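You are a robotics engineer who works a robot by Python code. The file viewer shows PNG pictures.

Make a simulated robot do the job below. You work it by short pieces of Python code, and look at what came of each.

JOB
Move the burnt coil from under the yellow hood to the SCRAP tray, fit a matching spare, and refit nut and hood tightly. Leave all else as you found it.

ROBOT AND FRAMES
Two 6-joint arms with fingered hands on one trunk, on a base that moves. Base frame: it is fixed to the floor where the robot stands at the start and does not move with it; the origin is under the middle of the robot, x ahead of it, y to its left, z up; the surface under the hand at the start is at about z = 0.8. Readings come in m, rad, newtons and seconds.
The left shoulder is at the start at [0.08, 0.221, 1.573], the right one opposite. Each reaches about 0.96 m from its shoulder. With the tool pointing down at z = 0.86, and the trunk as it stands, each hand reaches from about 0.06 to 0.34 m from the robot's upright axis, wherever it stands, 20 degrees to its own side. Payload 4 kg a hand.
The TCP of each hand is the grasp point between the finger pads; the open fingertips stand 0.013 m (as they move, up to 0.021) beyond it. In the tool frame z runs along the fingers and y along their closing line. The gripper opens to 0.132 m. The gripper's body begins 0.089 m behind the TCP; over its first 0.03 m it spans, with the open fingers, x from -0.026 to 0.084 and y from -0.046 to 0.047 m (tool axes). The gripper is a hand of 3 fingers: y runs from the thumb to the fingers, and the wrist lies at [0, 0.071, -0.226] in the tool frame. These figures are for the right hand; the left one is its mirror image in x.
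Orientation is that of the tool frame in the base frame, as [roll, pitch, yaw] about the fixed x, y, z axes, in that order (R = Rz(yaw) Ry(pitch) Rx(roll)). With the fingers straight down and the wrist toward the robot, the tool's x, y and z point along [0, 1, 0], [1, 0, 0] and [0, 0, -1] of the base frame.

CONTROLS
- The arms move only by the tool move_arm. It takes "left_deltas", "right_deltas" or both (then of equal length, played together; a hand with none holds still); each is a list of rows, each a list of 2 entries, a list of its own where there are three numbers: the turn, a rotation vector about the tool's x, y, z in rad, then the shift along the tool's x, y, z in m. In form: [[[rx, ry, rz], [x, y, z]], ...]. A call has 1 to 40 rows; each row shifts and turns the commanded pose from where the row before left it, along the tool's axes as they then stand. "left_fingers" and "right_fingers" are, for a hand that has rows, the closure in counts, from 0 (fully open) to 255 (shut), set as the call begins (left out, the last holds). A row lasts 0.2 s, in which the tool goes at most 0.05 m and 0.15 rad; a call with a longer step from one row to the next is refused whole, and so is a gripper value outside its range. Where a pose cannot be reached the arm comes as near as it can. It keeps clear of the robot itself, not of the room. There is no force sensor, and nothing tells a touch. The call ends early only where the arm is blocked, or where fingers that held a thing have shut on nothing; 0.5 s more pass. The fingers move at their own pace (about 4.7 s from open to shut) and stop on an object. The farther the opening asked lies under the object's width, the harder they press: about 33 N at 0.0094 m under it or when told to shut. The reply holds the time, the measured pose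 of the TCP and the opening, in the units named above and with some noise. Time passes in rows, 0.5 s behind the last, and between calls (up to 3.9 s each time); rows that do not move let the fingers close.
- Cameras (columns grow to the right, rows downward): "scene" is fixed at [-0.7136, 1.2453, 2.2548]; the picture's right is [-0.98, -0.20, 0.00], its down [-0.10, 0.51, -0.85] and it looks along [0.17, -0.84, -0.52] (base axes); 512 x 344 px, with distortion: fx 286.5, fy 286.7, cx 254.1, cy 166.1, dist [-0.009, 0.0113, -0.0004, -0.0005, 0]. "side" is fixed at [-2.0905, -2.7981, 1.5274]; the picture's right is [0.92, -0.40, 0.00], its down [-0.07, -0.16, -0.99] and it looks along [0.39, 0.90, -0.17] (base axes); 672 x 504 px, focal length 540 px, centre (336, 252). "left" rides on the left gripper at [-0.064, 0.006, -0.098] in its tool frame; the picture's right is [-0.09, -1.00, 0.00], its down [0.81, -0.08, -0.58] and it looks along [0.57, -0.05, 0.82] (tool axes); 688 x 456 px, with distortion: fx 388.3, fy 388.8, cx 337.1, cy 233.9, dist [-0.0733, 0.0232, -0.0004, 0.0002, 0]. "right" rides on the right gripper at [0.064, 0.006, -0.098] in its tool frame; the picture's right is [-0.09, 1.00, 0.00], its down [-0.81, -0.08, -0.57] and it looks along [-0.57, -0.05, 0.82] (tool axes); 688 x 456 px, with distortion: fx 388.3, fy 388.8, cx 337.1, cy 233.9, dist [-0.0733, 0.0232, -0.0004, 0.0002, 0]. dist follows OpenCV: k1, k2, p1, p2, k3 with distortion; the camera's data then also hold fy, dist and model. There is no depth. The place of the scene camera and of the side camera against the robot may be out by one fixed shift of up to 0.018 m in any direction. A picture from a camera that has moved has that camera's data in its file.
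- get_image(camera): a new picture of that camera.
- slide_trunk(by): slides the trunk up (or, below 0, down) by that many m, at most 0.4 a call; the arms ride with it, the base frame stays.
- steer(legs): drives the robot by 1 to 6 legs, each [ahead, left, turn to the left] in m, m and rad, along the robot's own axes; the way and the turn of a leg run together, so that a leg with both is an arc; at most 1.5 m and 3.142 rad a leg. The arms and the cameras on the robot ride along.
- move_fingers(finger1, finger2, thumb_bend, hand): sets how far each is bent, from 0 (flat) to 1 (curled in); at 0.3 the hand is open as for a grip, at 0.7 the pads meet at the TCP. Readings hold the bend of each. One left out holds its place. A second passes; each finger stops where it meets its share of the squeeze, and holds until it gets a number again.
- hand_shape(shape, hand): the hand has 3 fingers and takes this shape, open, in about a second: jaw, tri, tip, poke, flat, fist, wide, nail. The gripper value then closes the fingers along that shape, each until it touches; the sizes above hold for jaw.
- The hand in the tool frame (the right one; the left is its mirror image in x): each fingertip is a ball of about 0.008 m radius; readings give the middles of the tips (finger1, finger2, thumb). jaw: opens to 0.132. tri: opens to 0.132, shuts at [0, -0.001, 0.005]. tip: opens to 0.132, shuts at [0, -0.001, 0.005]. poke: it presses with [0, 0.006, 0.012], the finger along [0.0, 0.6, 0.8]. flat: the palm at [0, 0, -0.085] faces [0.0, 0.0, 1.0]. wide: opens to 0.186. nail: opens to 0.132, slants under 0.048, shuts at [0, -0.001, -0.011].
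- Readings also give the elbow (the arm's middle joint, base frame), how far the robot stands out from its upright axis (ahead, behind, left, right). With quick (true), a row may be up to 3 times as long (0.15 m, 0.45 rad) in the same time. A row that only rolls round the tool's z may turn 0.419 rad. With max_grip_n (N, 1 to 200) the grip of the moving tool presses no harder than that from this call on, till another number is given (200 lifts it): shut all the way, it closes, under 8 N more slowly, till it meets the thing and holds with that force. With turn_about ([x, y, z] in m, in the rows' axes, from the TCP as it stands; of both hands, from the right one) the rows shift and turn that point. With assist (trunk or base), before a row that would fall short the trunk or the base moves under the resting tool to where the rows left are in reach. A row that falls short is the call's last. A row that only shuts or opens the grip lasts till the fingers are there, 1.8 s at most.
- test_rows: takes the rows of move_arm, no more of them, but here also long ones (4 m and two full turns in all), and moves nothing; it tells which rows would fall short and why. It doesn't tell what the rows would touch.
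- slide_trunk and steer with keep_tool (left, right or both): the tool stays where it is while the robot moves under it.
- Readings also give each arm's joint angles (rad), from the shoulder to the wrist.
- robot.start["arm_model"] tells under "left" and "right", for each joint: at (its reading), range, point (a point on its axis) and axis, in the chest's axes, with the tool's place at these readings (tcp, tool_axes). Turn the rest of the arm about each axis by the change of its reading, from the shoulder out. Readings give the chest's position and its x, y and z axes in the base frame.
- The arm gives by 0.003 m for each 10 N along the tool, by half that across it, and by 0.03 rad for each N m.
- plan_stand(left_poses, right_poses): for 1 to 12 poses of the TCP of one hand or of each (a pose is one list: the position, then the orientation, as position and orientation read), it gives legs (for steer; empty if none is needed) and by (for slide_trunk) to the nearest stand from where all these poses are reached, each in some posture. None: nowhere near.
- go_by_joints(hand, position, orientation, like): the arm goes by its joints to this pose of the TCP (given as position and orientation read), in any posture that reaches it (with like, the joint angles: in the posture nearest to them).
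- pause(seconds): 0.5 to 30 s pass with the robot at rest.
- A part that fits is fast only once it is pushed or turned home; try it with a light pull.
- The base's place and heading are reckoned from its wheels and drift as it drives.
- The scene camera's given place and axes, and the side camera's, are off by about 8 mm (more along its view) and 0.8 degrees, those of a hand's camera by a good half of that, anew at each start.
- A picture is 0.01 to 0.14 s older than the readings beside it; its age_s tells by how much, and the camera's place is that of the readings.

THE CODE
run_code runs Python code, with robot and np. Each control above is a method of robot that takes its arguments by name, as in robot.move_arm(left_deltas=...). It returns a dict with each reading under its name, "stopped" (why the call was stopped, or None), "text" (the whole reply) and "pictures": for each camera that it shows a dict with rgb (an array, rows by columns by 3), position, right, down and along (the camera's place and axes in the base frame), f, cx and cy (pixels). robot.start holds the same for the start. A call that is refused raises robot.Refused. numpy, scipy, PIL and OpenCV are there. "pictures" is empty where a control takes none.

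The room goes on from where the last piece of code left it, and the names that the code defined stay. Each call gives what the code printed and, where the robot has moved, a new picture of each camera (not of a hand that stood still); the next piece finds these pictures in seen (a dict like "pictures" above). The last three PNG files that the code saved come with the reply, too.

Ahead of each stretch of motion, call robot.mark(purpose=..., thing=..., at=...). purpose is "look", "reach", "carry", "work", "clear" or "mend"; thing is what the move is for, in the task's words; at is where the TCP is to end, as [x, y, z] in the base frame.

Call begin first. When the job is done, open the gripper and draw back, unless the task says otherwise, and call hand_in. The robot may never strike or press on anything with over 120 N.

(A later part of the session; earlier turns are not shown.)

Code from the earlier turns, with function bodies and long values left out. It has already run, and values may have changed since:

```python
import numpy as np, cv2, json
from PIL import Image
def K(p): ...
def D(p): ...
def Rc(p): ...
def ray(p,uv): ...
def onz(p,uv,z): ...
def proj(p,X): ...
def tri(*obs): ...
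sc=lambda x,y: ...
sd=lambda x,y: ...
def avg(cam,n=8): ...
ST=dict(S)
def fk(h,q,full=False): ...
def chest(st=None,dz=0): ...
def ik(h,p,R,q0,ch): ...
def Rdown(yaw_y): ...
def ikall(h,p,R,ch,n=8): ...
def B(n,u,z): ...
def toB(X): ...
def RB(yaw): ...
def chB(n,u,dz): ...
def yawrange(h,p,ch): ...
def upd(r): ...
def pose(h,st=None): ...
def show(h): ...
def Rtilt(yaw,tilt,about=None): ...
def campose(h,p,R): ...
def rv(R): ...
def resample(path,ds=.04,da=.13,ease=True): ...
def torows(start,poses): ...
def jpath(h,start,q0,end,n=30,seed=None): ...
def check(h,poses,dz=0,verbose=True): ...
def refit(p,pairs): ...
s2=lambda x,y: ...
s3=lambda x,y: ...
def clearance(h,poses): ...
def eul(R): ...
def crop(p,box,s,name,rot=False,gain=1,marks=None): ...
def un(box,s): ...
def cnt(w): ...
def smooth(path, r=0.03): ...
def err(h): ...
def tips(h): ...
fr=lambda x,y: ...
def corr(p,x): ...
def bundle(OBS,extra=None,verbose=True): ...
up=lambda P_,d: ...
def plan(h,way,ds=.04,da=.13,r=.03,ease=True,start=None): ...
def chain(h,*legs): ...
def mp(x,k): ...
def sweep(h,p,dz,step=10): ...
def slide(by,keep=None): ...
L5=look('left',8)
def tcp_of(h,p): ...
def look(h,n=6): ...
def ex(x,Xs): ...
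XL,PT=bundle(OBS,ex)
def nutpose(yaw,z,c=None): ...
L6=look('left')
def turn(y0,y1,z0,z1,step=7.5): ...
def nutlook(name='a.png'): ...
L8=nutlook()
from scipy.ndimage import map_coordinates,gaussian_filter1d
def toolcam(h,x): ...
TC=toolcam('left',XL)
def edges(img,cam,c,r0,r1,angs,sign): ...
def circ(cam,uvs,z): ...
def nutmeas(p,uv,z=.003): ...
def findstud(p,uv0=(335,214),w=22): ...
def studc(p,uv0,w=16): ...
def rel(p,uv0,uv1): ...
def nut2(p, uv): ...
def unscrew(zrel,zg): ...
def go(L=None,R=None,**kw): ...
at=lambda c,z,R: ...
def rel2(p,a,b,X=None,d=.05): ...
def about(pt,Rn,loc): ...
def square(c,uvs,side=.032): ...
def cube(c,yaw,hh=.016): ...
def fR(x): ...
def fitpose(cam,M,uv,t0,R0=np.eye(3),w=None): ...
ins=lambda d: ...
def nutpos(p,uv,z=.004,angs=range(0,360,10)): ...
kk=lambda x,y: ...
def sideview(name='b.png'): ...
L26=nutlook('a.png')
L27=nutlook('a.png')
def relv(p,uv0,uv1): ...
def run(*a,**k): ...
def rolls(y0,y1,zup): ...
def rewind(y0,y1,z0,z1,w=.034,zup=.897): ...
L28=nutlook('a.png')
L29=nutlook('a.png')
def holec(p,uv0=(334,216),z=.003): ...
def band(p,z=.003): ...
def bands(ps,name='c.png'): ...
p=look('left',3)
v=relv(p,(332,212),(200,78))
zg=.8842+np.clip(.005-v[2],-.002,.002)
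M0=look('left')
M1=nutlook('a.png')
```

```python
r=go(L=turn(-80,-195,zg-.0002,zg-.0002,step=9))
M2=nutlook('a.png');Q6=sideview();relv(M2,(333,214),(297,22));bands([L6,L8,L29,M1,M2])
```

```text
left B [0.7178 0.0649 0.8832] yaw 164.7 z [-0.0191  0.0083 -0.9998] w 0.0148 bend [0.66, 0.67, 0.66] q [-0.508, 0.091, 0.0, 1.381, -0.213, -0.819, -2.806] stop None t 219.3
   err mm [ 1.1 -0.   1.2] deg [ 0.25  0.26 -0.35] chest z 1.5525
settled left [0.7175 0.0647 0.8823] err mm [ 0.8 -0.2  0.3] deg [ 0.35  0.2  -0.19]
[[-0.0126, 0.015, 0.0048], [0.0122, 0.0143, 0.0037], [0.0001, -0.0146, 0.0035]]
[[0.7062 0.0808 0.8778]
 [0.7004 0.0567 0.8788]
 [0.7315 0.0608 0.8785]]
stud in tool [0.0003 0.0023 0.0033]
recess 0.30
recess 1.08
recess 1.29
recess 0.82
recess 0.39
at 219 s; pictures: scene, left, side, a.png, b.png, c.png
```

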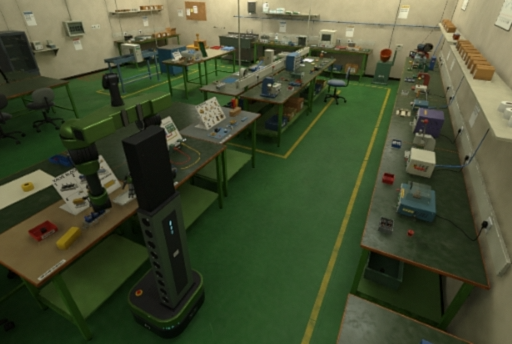

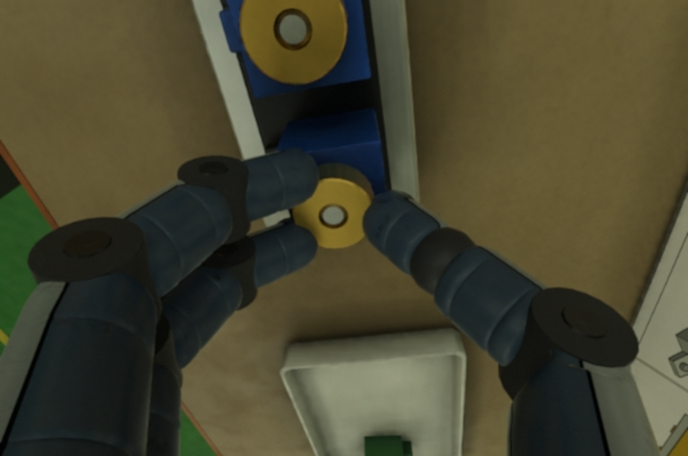

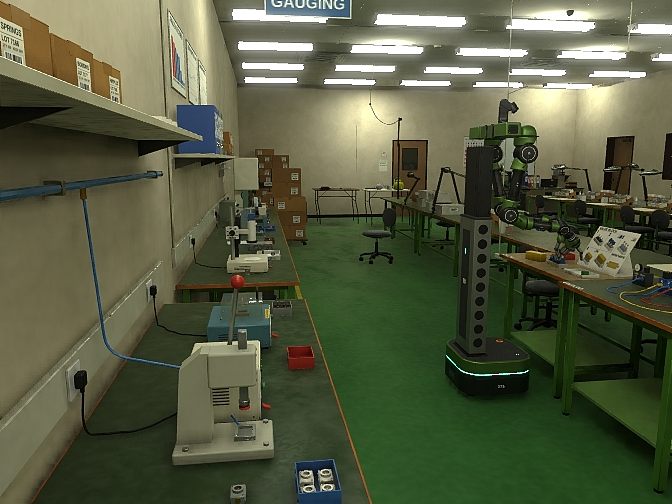

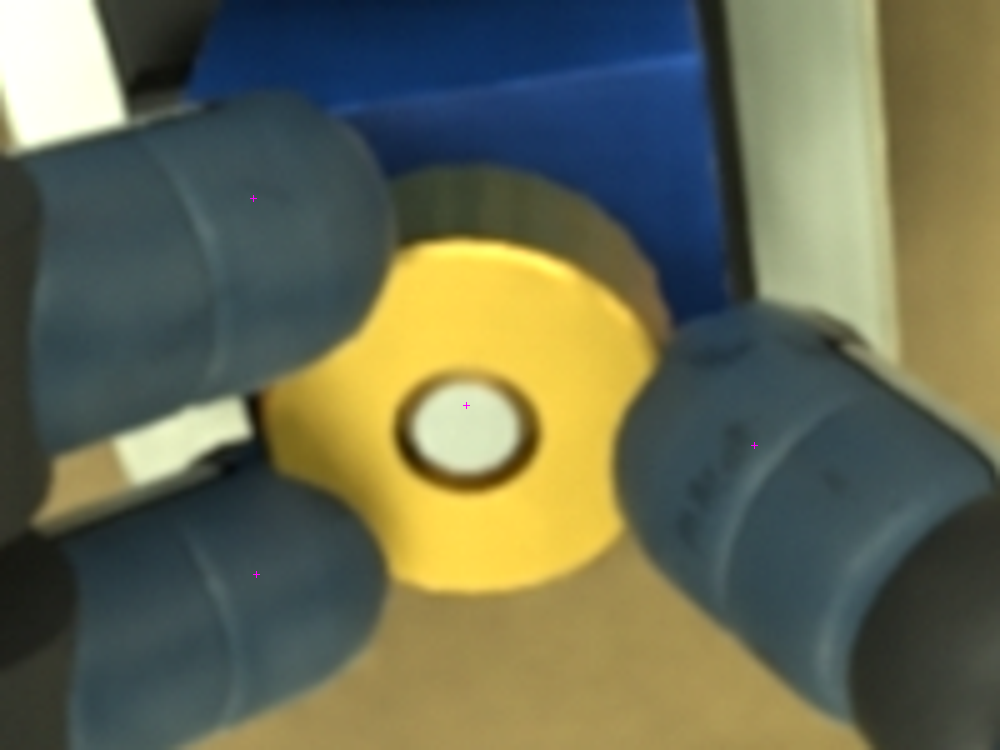

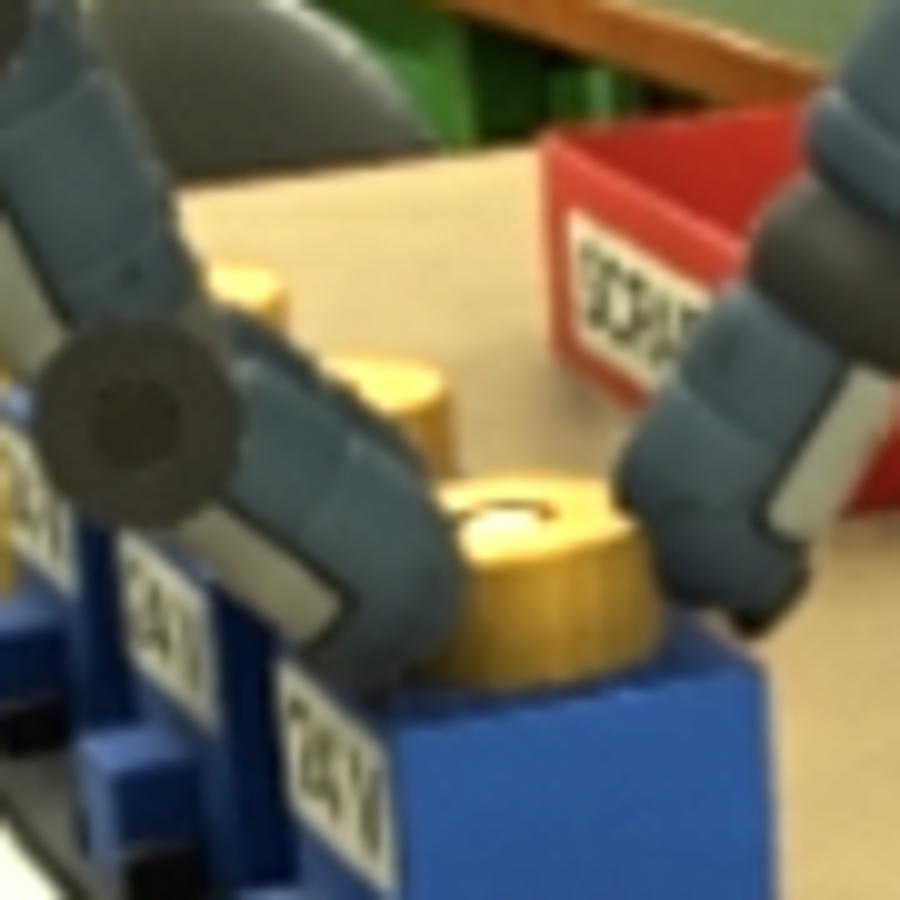

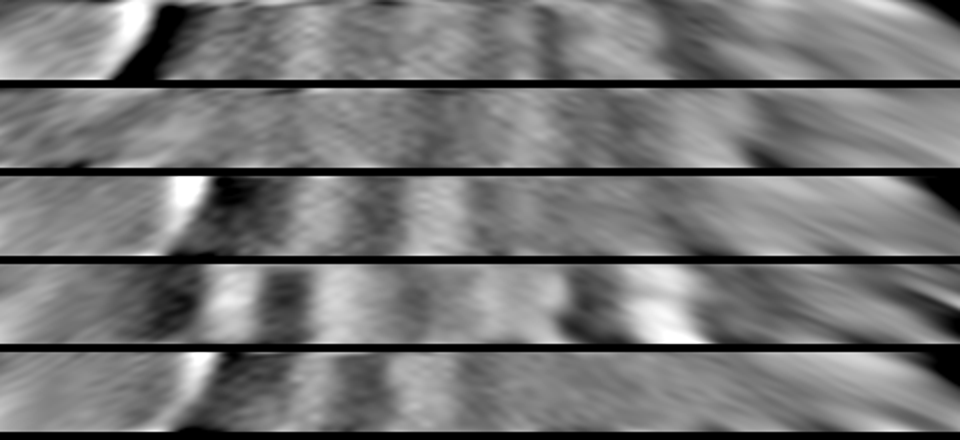

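```python
r=rewind(-195,-45,.882,.8828,w=.032,zup=.895)
p=nutlook('a.png');Q7=sideview()
c=corr(p,XL);v=relv(p,proj(c,PT['nut0'])[0]+[0,4],proj(c,PT['nut1'])[0]+[0,4])
```

```text
settled left [0.7138 0.0668 0.8848] err mm [ 0.4 -0.   2. ] deg [ 0.21  0.57 -0.26]
[[-0.0125, 0.0238, 0.005], [0.0119, 0.0234, 0.0049], [0.0003, -0.0261, 0.0038]]
[[0.7216 0.041  0.88  ]
 [0.7387 0.0585 0.88  ]
 [0.6956 0.0855 0.8808]]
stud in tool [0.0012 0.0014 0.0074]
at 224 s; pictures: scene, left, side, a.png, b.png
```

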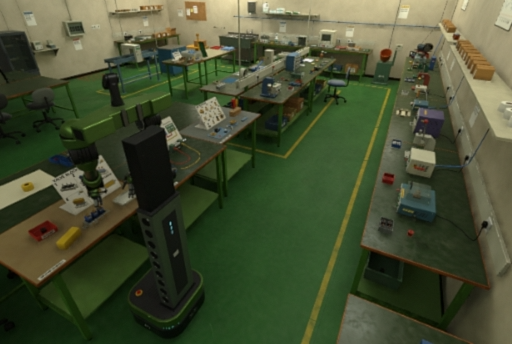

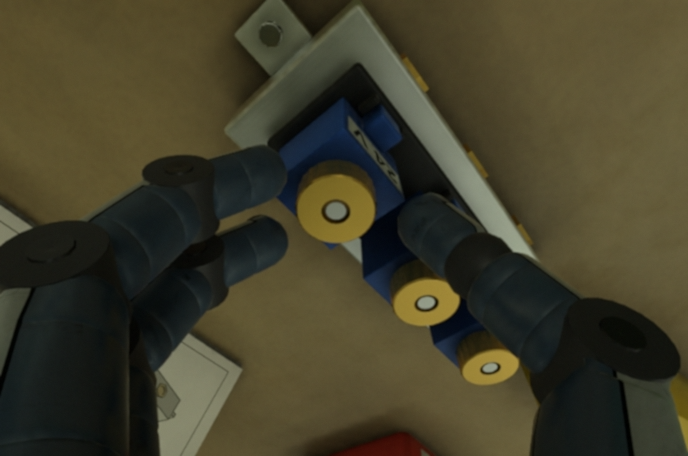

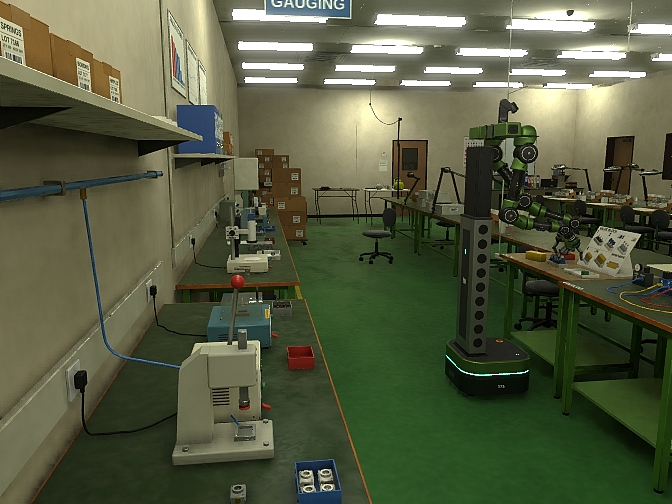

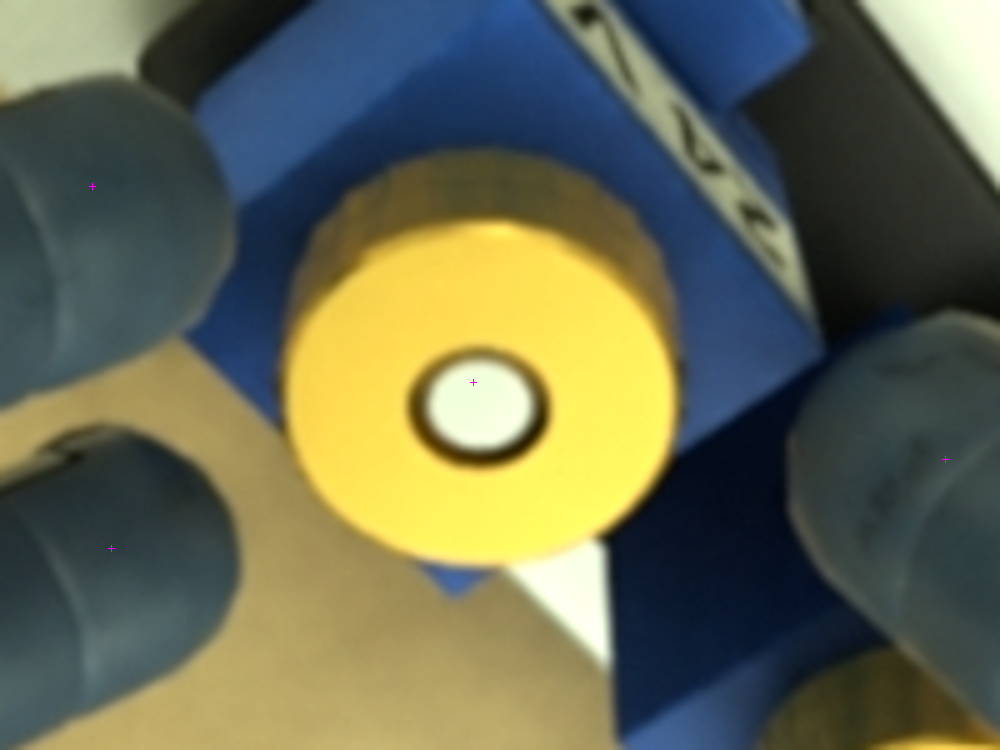

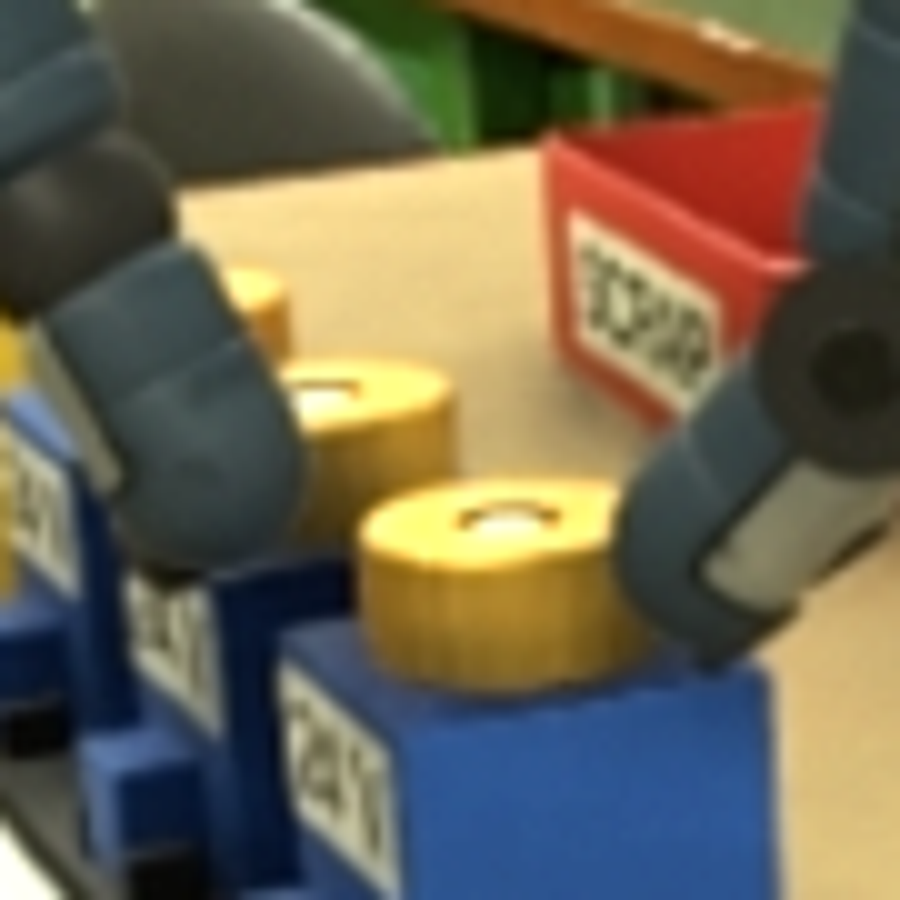

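```python
zg=.8798
r=run(L=[nutpose(-45,zg)]*5,lw=0,max_grip_n=16)
N0=nutlook('b.png');c=corr(N0,XL);v=relv(N0,proj(c,PT['nut0'])[0]+[0,4],proj(c,PT['nut1'])[0]+[0,4])
r=go(L=turn(-45,-67.5,zg+.0004,zg+.0004,step=7.5));N1=look('left')
r=go(L=turn(-67.5,-90,zg+.0004,zg+.0004,step=7.5));N2=look('left')
r=go(L=turn(-90,-112.5,zg+.0004,zg+.0004,step=7.5));N3=nutlook('a.png')
bands([N0,N1,N2,N3])
```

```text
left B [0.7128 0.0688 0.8814] yaw -45.3 z [ 0.0046 -0.0075 -1.    ] w 0.0195 bend [0.65, 0.66, 0.64] q [-0.511, 0.513, 0.0, 0.764, -0.187, -1.941, -0.286] stop None t 225.8
   err mm [-0.6  2.   1.6] deg [ 0.18  0.34 -0.29] chest z 1.5525
settled left [0.7132 0.068  0.8812] err mm [-0.2  1.2  1.4] deg [ 0.22  0.57 -0.26]
[[-0.0123, 0.0162, 0.005], [0.0124, 0.0142, 0.0038], [-0.0004, -0.0154, 0.003]]
[[0.7159 0.0478 0.8763]
 [0.732  0.0666 0.8774]
 [0.7021 0.0786 0.8781]]
stud in tool [0.0006 0.0022 0.003 ]
left B [0.7149 0.0671 0.8801] yaw -67.5 z [-0.0033 -0.0128 -0.9999] w 0.0169 bend [0.66, 0.67, 0.65] q [-0.553, 0.469, 0.0, 0.838, -0.394, -1.873, -0.632] stop None t 227.0
   err mm [ 0.9 -0.2 -0.1] deg [ 0.06  0.52 -0.02] chest z 1.5521
settled left [0.7142 0.0678 0.881 ] err mm [0.1 0.5 0.8] deg [0.18 0.68 0.03]
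left B [0.7158 0.0692 0.8823] yaw -90.0 z [-0.     -0.0126 -0.9999] w 0.0177 bend [0.66, 0.68, 0.65] q [-0.59, 0.391, 0.0, 0.962, -0.565, -1.749, -0.965] stop None t 228.4
   err mm [1.  1.8 2.1] deg [ 0.14 -0.   -0.04] chest z 1.5522
settled left [0.7163 0.0688 0.8816] err mm [1.5 1.4 1.4] deg [0.19 0.11 0.11]
left B [0.7186 0.0669 0.8813] yaw -112.5 z [-0.0094 -0.0097 -0.9999] w 0.0186 bend [0.65, 0.69, 0.65] q [-0.609, 0.318, 0.0, 1.075, -0.667, -1.571, -1.29] stop None t 229.6
   err mm [ 3.  -0.4  1.1] deg [ 0.24  0.21 -0.  ] chest z 1.5522
settled left [0.7183 0.0677 0.8814] err mm [2.8 0.5 1.2] deg [0.43 0.33 0.19]
[[-0.0122, 0.0166, 0.0046], [0.0119, 0.0117, 0.0045], [-0.0004, -0.0146, 0.0037]]
[[0.7007 0.0569 0.8771]
 [0.7249 0.0523 0.8769]
 [0.7235 0.0813 0.8776]]
recess 0.26
recess 0.07
recess -0.40
recess -0.24
at 230 s; pictures: scene, left, side, b.png, a.png, c.png
```

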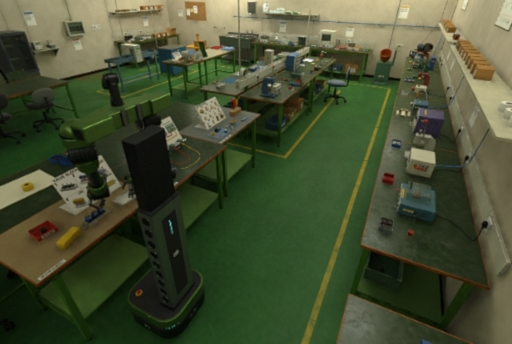

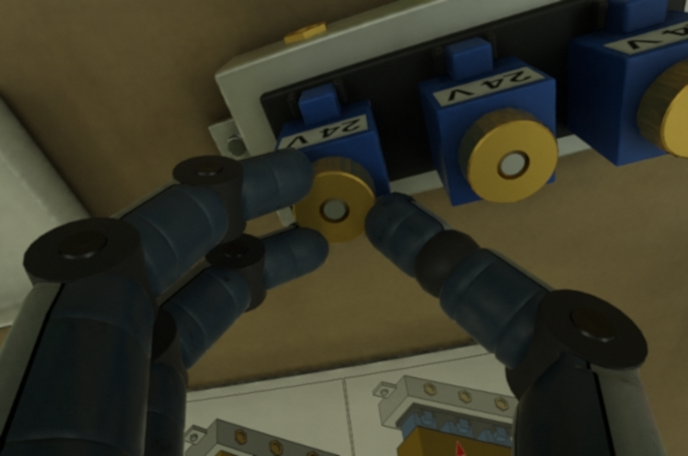

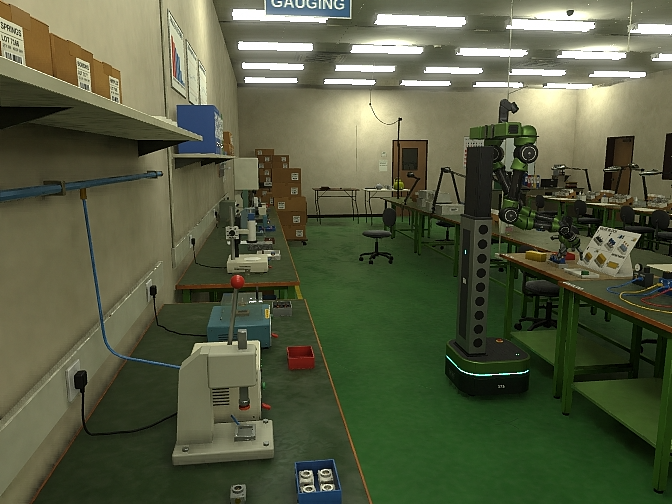

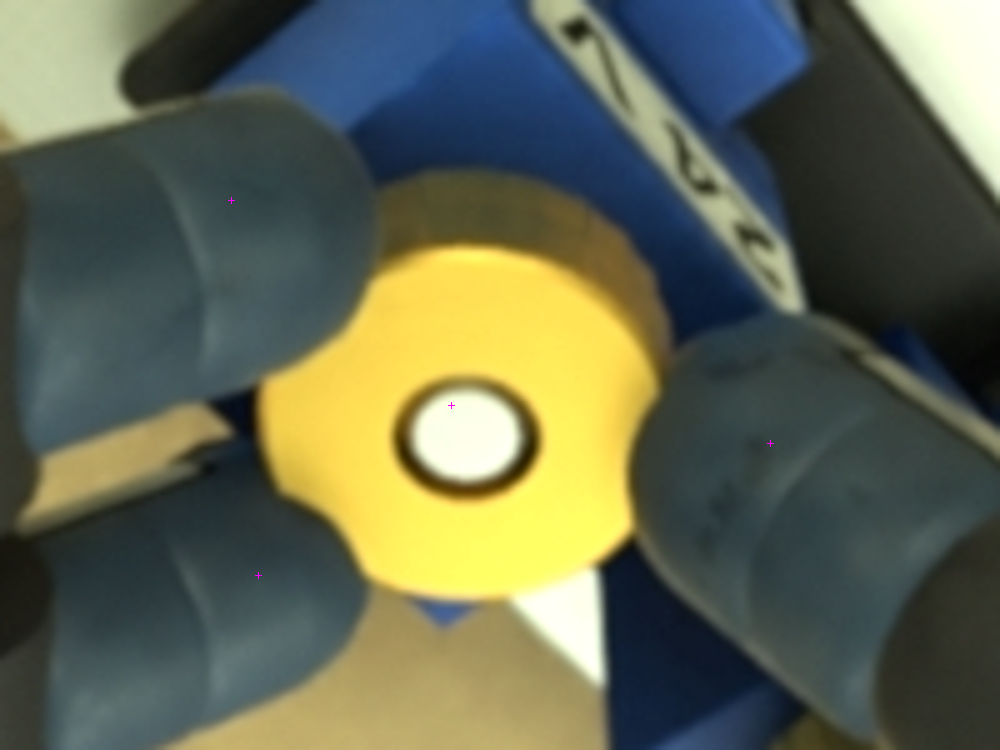

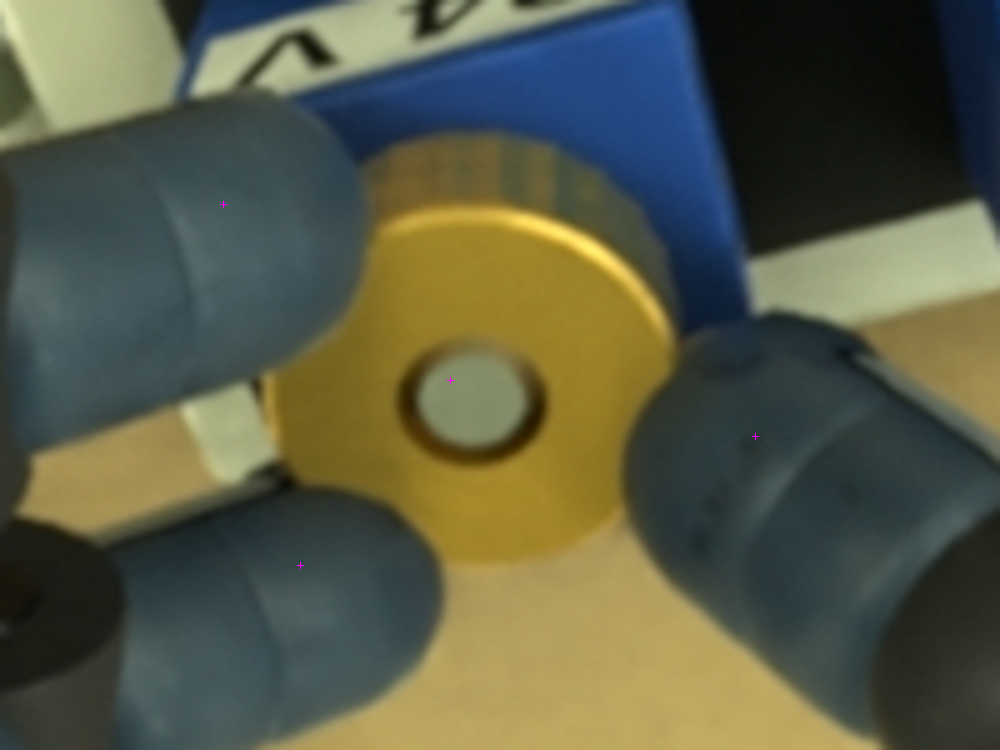

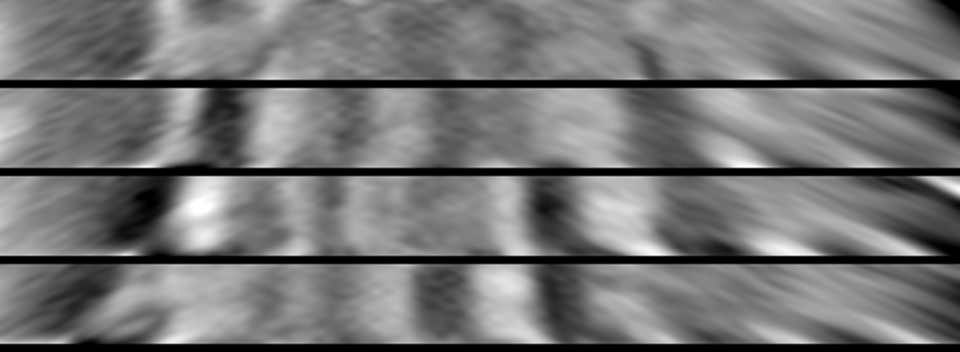

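```python
def outline(p,z=.0145):
    im=p['rgb'].astype(float);g=(im[...,0]-im[...,2])/(im.sum(2)+1)
    h,_=holec(p);A=np.arange(160,236,.5);rs=np.linspace(.0095,.0145,200);R_=[]
    for a in np.radians(A):
        uv=proj(TC,np.r_[h[:2],z]+np.outer(rs,[np.cos(a),np.sin(a),0]));v=map_coordinates(g,[uv[:,1],uv[:,0]],order=3)
        d=np.clip(-gaussian_filter1d(v,6,order=1),0,None);d=np.clip(d-.4*d.max(),0,None);R_.append((d*rs).sum()/d.sum())
    R_=np.array(R_);return A,(R_-np.polyval(np.polyfit(A-198,R_,3),A-198))*1e3
for nm,p_,yw in[('L26',L26,135),('L27',L27,-195),('L28',L28,-195),('L29',L29,-195),('M0',M0,135),('M1',M1,-80),('M2',M2,-195),('N0',N0,-45),('N1',N1,-67.5),('N2',N2,-90),('N3',N3,-112.5)]:
    A,d=outline(p_);Ns=np.arange(12,50);F=np.array([(d*np.exp(-1j*n_*np.radians(A))).mean()*2 for n_ in Ns]);f=F[12]
    ph=(-np.degrees(np.angle(f))/24)%15
    print(nm,'best N',Ns[abs(F).argmax()],'amp %.3f'%abs(f),'phase in tool %.1f'%ph,'in world %.1f'%((yw-ph)%15))
```

```text
L26 best N 12 amp 0.095 phase in tool 1.5 in world 13.5
L27 best N 26 amp 0.193 phase in tool 0.0 in world 15.0
L28 best N 21 amp 0.019 phase in tool 12.5 in world 2.5
L29 best N 24 amp 0.046 phase in tool 2.8 in world 12.2
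M0 best N 23 amp 0.045 phase in tool 3.0 in world 12.0
M1 best N 24 amp 0.061 phase in tool 6.2 in world 3.8
M2 best N 23 amp 0.034 phase in tool 0.3 in world 14.7
N0 best N 23 amp 0.042 phase in tool 0.3 in world 14.7
N1 best N 22 amp 0.051 phase in tool 13.4 in world 9.1
N2 best N 22 amp 0.035 phase in tool 2.7 in world 12.3
N3 best N 23 amp 0.041 phase in tool 2.8 in world 4.7
at 230 s; pictures: none, as the robot has not moved
```

```python
def phase(p):
    A,d=outline(p);f=(d*np.exp(-1j*24*np.radians(A))).mean()*2;ph=(-np.degrees(np.angle(f))/24)%15
    y=toB(p['tcp'][1][:,1]);yw=np.degrees(np.arctan2(y[1],y[0]));h,rec=holec(p)
    print('yaw %.1f amp %.3f tool %.1f WORLD %.1f'%(yw,abs(f),ph,(yw-ph)%15),'hole',(h*1e3).round(2),'recess %.2f'%rec)
def npx(y,z,dx): P_=nutpose(y,z);return (P_[0]+P_[1]@[dx,0,0],P_[1])
N3=look('left',16);phase(N3);QS=[avg('right',12)]
for y,dx in[(-117.5,-.002),(-122.5,-.004),(-127.5,-.004)]:
    r=go(L=[npx(y,zg+.0004,dx)],quiet=True);N4=look('left',16);phase(N4);QS.append(avg('right',12));print(ST['left_fingertips'])
crop(N4,(240,130,440,280),5,'a.png',gain=2)
crop(np.hstack([q['rgb'][312:352,345:395] for q in QS]),(0,0,200,40),7,'b.png',gain=2.5)
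```

```text
settled left [0.7183 0.0677 0.8814] err mm [2.8 0.5 1.2] deg [0.43 0.33 0.19]
yaw -112.3 amp 0.042 tool 3.2 WORLD 4.5 hole [-1.83  2.1   4.17] recess -0.09
settled left [0.7195 0.0666 0.8815] err mm [ 5.6 -1.5  1.3] deg [ 0.47 -0.26 -0.21]
yaw -117.7 amp 0.034 tool 12.6 WORLD 4.7 hole [-2.54  1.86  4.07] recess -0.15
[[-0.0122, 0.0166, 0.0046], [0.0123, 0.01, 0.0025], [0.0, -0.015, 0.0022]]
settled left [0.7178 0.0649 0.8827] err mm [ 5.3 -4.4  2.5] deg [ 0.11 -0.28  0.29]
yaw -122.2 amp 0.034 tool 9.1 WORLD 3.7 hole [-3.23  1.75  4.  ] recess -0.34
[[-0.0122, 0.0166, 0.0046], [0.012, 0.0087, 0.0034], [0.0, -0.015, 0.0022]]
settled left [0.7187 0.0654 0.8831] err mm [ 5.8 -4.   2.9] deg [ 0.01 -0.15  0.27]
yaw -127.2 amp 0.040 tool 4.2 WORLD 3.6 hole [-3.83  1.79  4.  ] recess -0.31
[[-0.0122, 0.0166, 0.0046], [0.012, 0.0087, 0.0034], [-0.0001, -0.0144, 0.0029]]
at 231 s; pictures: scene, left, side, a.png, b.png
```

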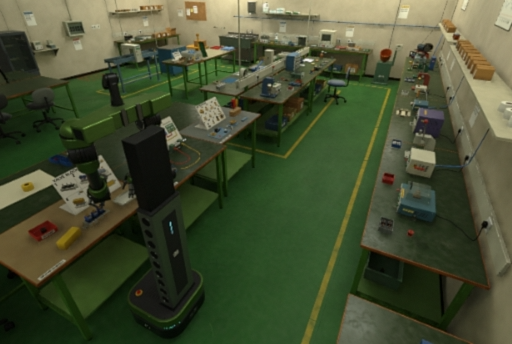

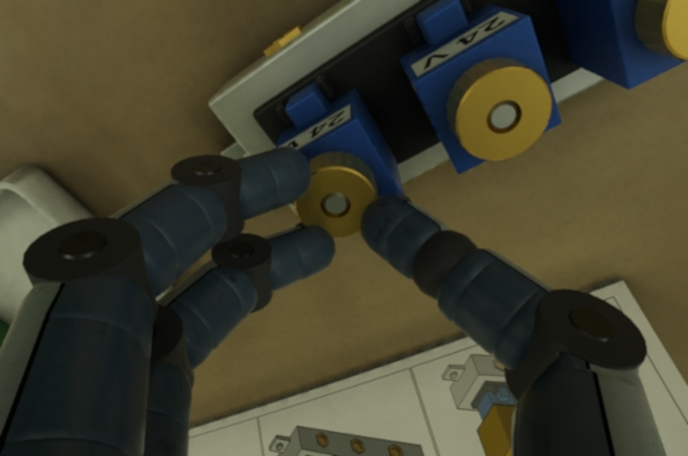

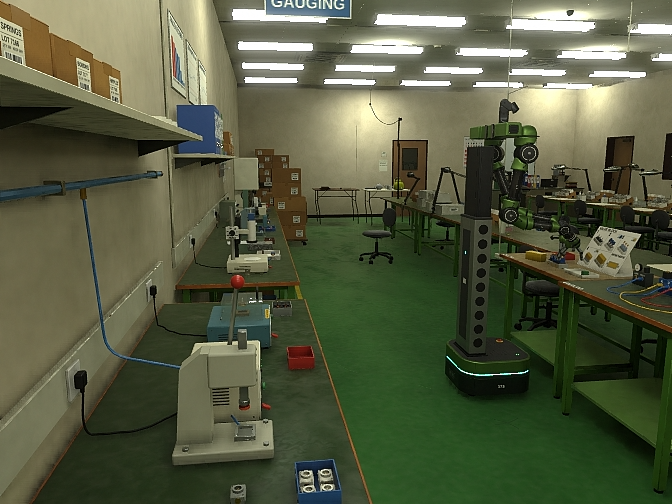

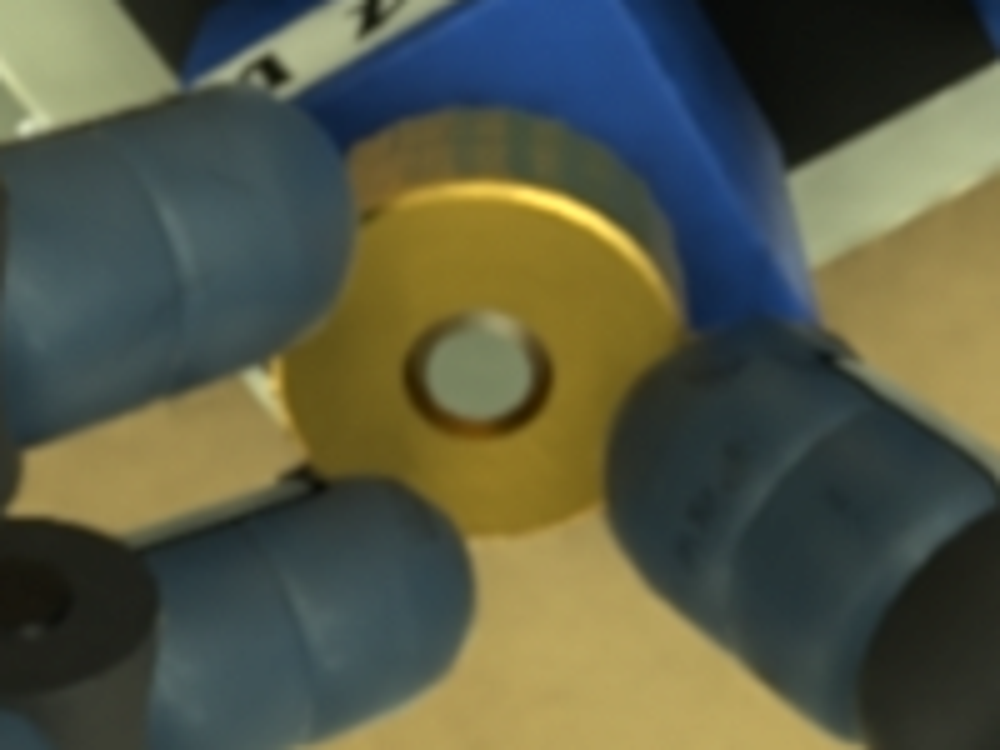

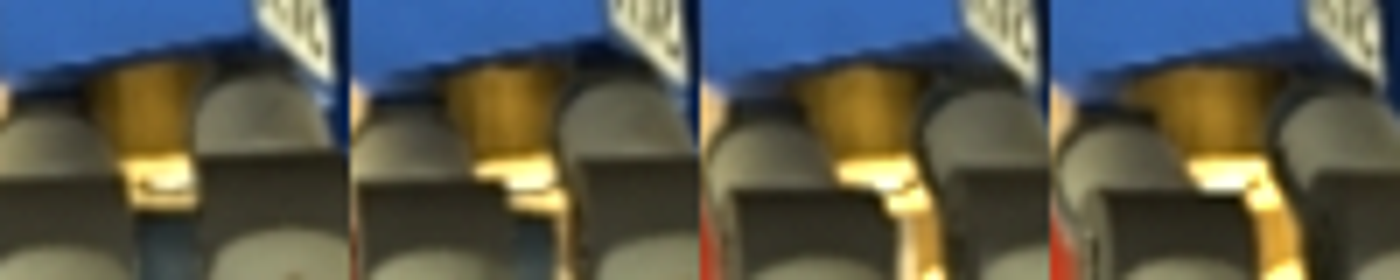

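```python
r=go(L=[npx(-127.5,.8808,-.001),npx(-127.5,.8812,.001),npx(-127.5,.8812,.001),npx(-127.5,.8812,.001),npx(-130,.8808,0),npx(-135,.8802,0),npx(-135,.8798,0)],lw=.031)
p=look('left',4);c=corr(p,XL);v=relv(p,proj(c,PT['nut0'])[0]+[0,4],proj(c,PT['nut1'])[0]+[0,4]);phase(p)
crop(p,(240,130,440,280),5,'a.png',gain=2);Q8=sideview()
```

```text
left B [0.7159 0.0686 0.882 ] yaw -135.0 z [-0.016  -0.0089 -0.9998] w 0.0309 bend [0.6, 0.6, 0.61] q [-0.611, 0.229, 0.0, 1.197, -0.689, -1.354, -1.616] stop None t 233.2
   err mm [-0.4  1.8  2.2] deg [ 0.1   0.31 -0.02] chest z 1.5526
settled left [0.7142 0.0676 0.881 ] err mm [-2.   0.7  1.2] deg [0.23 0.32 0.14]
stud in tool [0.0023 0.0006 0.0029]
yaw -134.8 amp 0.035 tool 11.8 WORLD 3.3 hole [2.81 0.67 4.17] recess 0.18
at 233 s; pictures: scene, left, side, a.png, b.png
```

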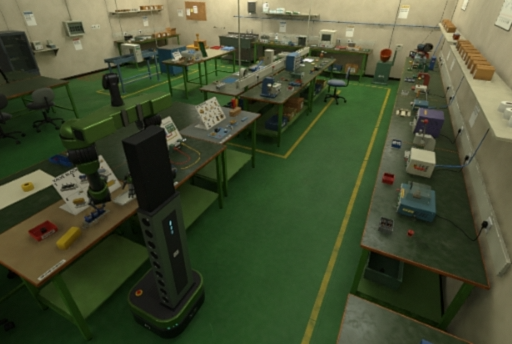

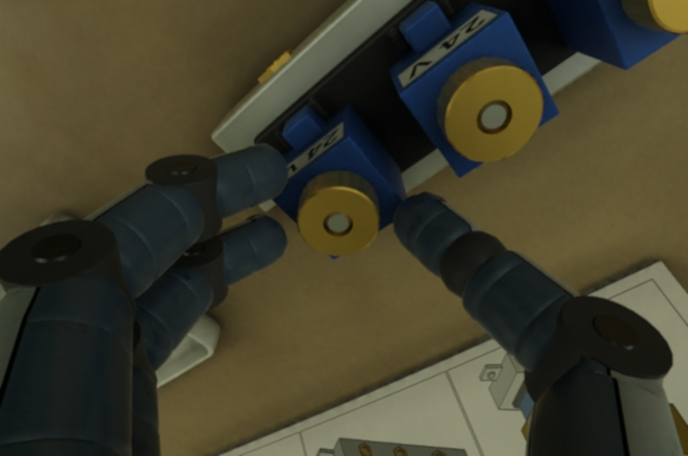

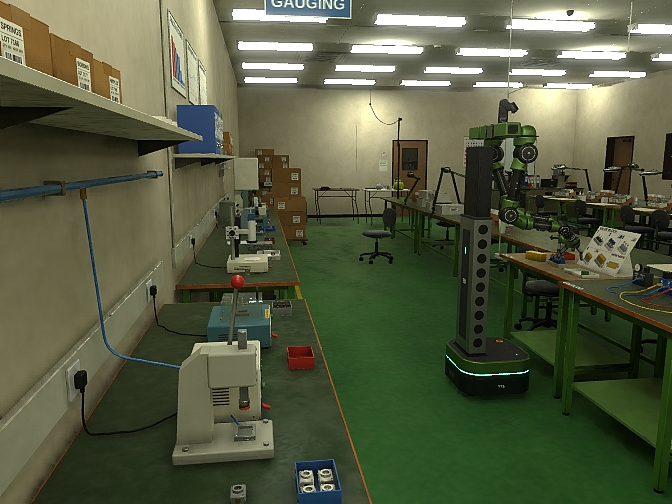

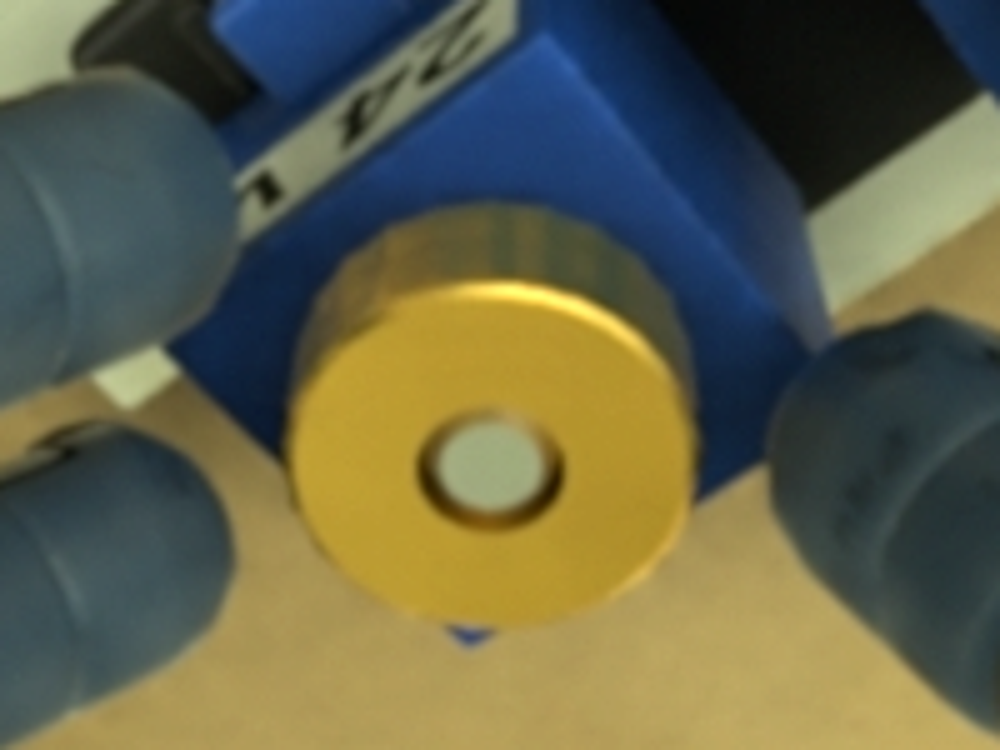

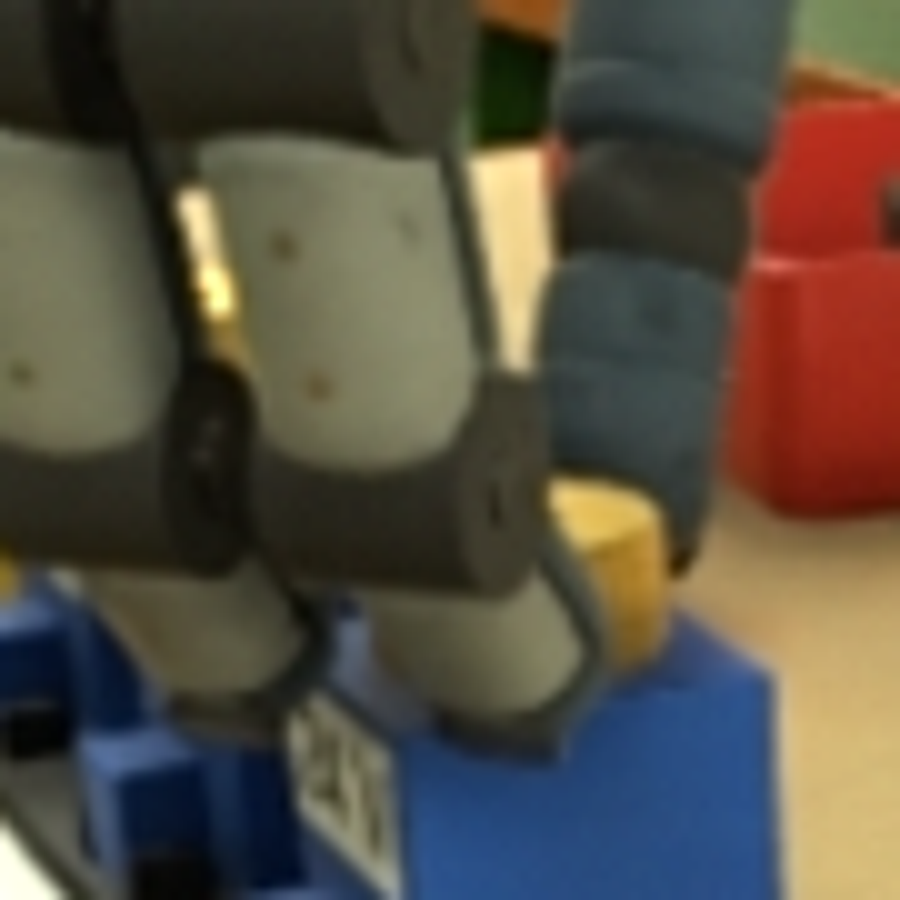

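```python
r=run(L=[npx(-135,.8795,0)]*4,lw=0,max_grip_n=28);print(ST['left_fingertips']);p=look('left',12);phase(p)
for y in[-141,-147,-153,-159]:
    r=go(L=[npx(y,.8795,0)],quiet=True);p=look('left',12);phase(p);print(ST['left_fingertips'])
crop(p,(240,130,440,280),5,'a.png',gain=2);Q9=sideview()
```

```text
left B [0.7159 0.0683 0.8809] yaw -135.4 z [-0.0175 -0.0102 -0.9998] w 0.0194 bend [0.64, 0.64, 0.63] q [-0.609, 0.229, 0.0, 1.197, -0.688, -1.349, -1.623] stop None t 234.9
   err mm [-0.3  1.5  1.4] deg [ 0.02  0.39 -0.42] chest z 1.5526
[[-0.0123, 0.0177, 0.0063], [0.0117, 0.0186, 0.0053], [0.0003, -0.02, 0.0042]]
settled left [0.7154 0.0676 0.8796] err mm [-0.8  0.8  0.1] deg [ 0.25  0.4  -0.27]
yaw -135.3 amp 0.048 tool 10.0 WORLD 4.8 hole [2.19 1.3  4.26] recess 0.26
settled left [0.717  0.0652 0.8812] err mm [ 0.6 -1.4  1.7] deg [0.24 0.23 0.4 ]
yaw -140.6 amp 0.040 tool 6.4 WORLD 3.0 hole [0.59 1.75 3.97] recess -0.22
[[-0.0121, 0.0186, 0.0056], [0.0117, 0.0186, 0.0053], [0.0003, -0.02, 0.0042]]
settled left [0.7164 0.0638 0.8807] err mm [-0.1 -2.7  1.2] deg [ 0.18  0.17 -0.44]
yaw -147.4 amp 0.042 tool 13.7 WORLD 3.8 hole [-1.01  0.97  4.22] recess 0.15
[[-0.0121, 0.0186, 0.0056], [0.0118, 0.0161, 0.0048], [0.0, -0.019, 0.0038]]
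settled left [0.7183 0.0643 0.8819] err mm [ 1.7 -2.   2.4] deg [-0.02  0.43 -0.38]
yaw -153.4 amp 0.028 tool 8.4 WORLD 3.3 hole [-2.74  1.27  3.85] recess -0.71
[[-0.0121, 0.0186, 0.0056], [0.0116, 0.009, 0.0016], [0.0002, -0.0154, 0.0024]]
settled left [0.7184 0.0623 0.8808] err mm [ 1.7 -3.8  1.3] deg [-0.23 -0.06 -0.35]
yaw -159.4 amp 0.034 tool 2.4 WORLD 3.2 hole [-3.25  1.38  3.75] recess -0.79
[[-0.0121, 0.0186, 0.0056], [0.0119, 0.0083, 0.002], [0.0002, -0.0154, 0.0024]]
at 238 s; pictures: scene, left, side, a.png, b.png
```

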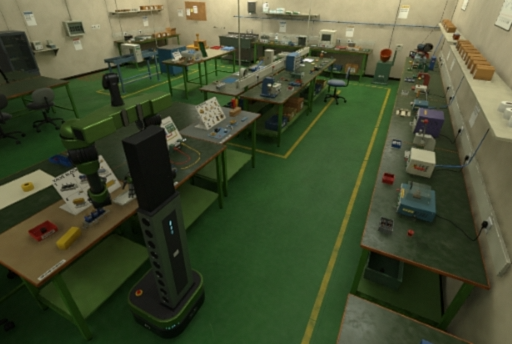

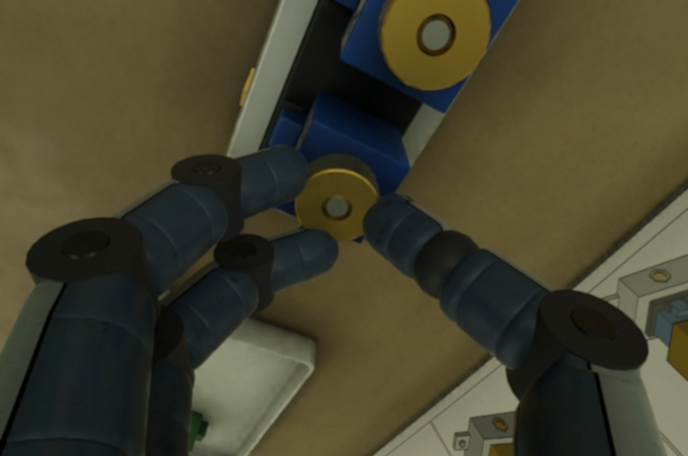

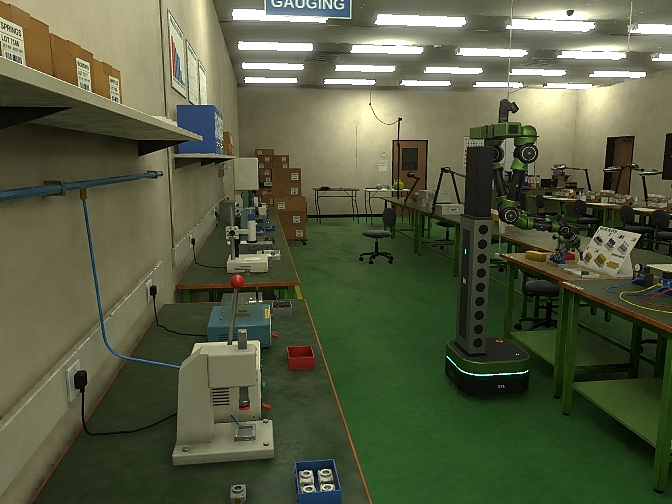

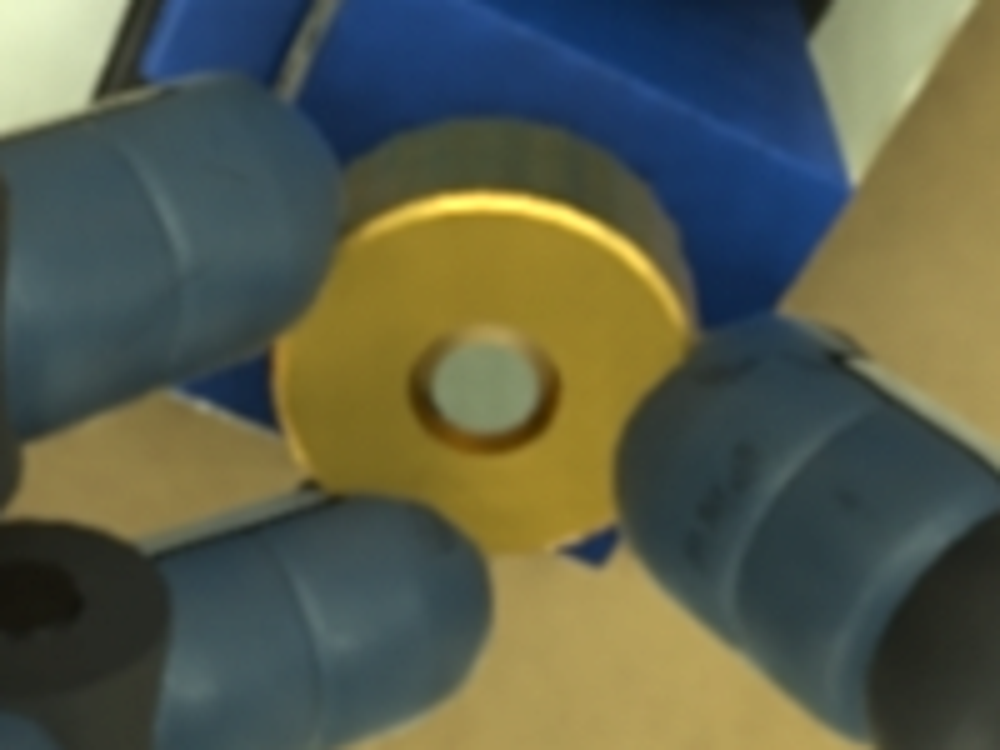

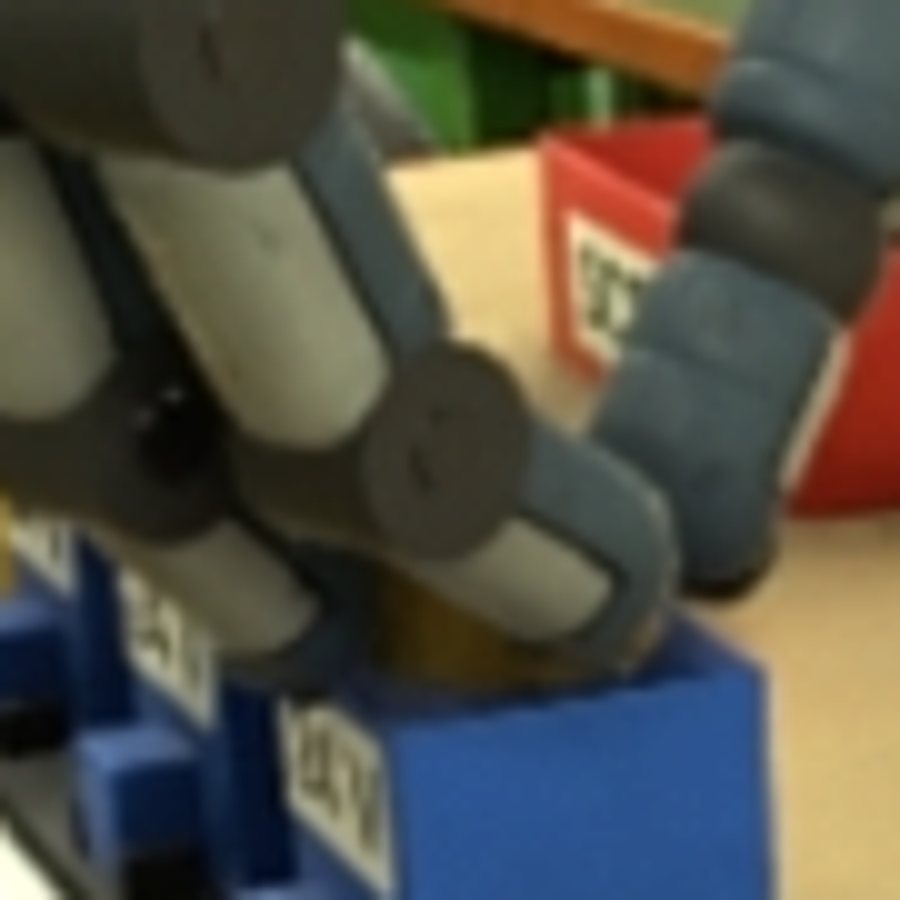

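```python
robot.mark(purpose='clear',thing='nut',at=nutpose(-160,.91)[0].tolist())
r=go(L=[npx(-159,z,0) for z in[.8805,.881,.882,.887,.896,.905]],lw=.078)
L30=look('left',12)
def recess(p,uv):
    c=corr(p,XL);im=p['rgb'].astype(float);s=studc(p,uv);z=.878;cc=onz(c,s,z)
    st_=circ(c,edges(im[...,2],c,cc,.0015,.0042,range(0,360,10),-1),z);o=circ(c,edges(im[...,0]-im[...,2],c,cc,.0034,.0058,range(0,360,10),1),z);return st_,o
for p_ in[L5,L30]:
    c=corr(p_,XL);s_,o=recess(p_,proj(c,PT['nut0'])[0]);d=o[:2]-c['position'][:2];print('recess',1e3*(o[:2]-s_[:2])@d/np.linalg.norm(d)/(np.linalg.norm(d)/(c['position'][2]-.878)),s_[2],o[2])
crop(np.hstack([L5['rgb'][115:225,283:393],L30['rgb'][115:225,283:393]]),(0,0,220,110),6,'a.png',gain=1.6);Q10=sideview()
```

```text
left B [0.7174 0.0656 0.9073] yaw -159.4 z [-0.0181 -0.0047 -0.9998] w 0.0773 bend [0.46, 0.46, 0.47] q [-0.586, 0.143, 0.0, 1.386, -0.592, -1.162, -2.056] stop None t 240.0
   err mm [ 0.7 -0.5  2.3] deg [ 0.03  0.23 -0.43] chest z 1.5527
settled left [0.7175 0.0664 0.9061] err mm [0.8 0.3 1.1] deg [ 0.25  0.26 -0.23]
recess 0.2971358519973224 0.003180545439429948 0.0040653493743920376
recess 0.10442842897486392 0.003104835726050191 0.004144588699800711
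at 240 s; pictures: scene, left, side, a.png, b.png
```

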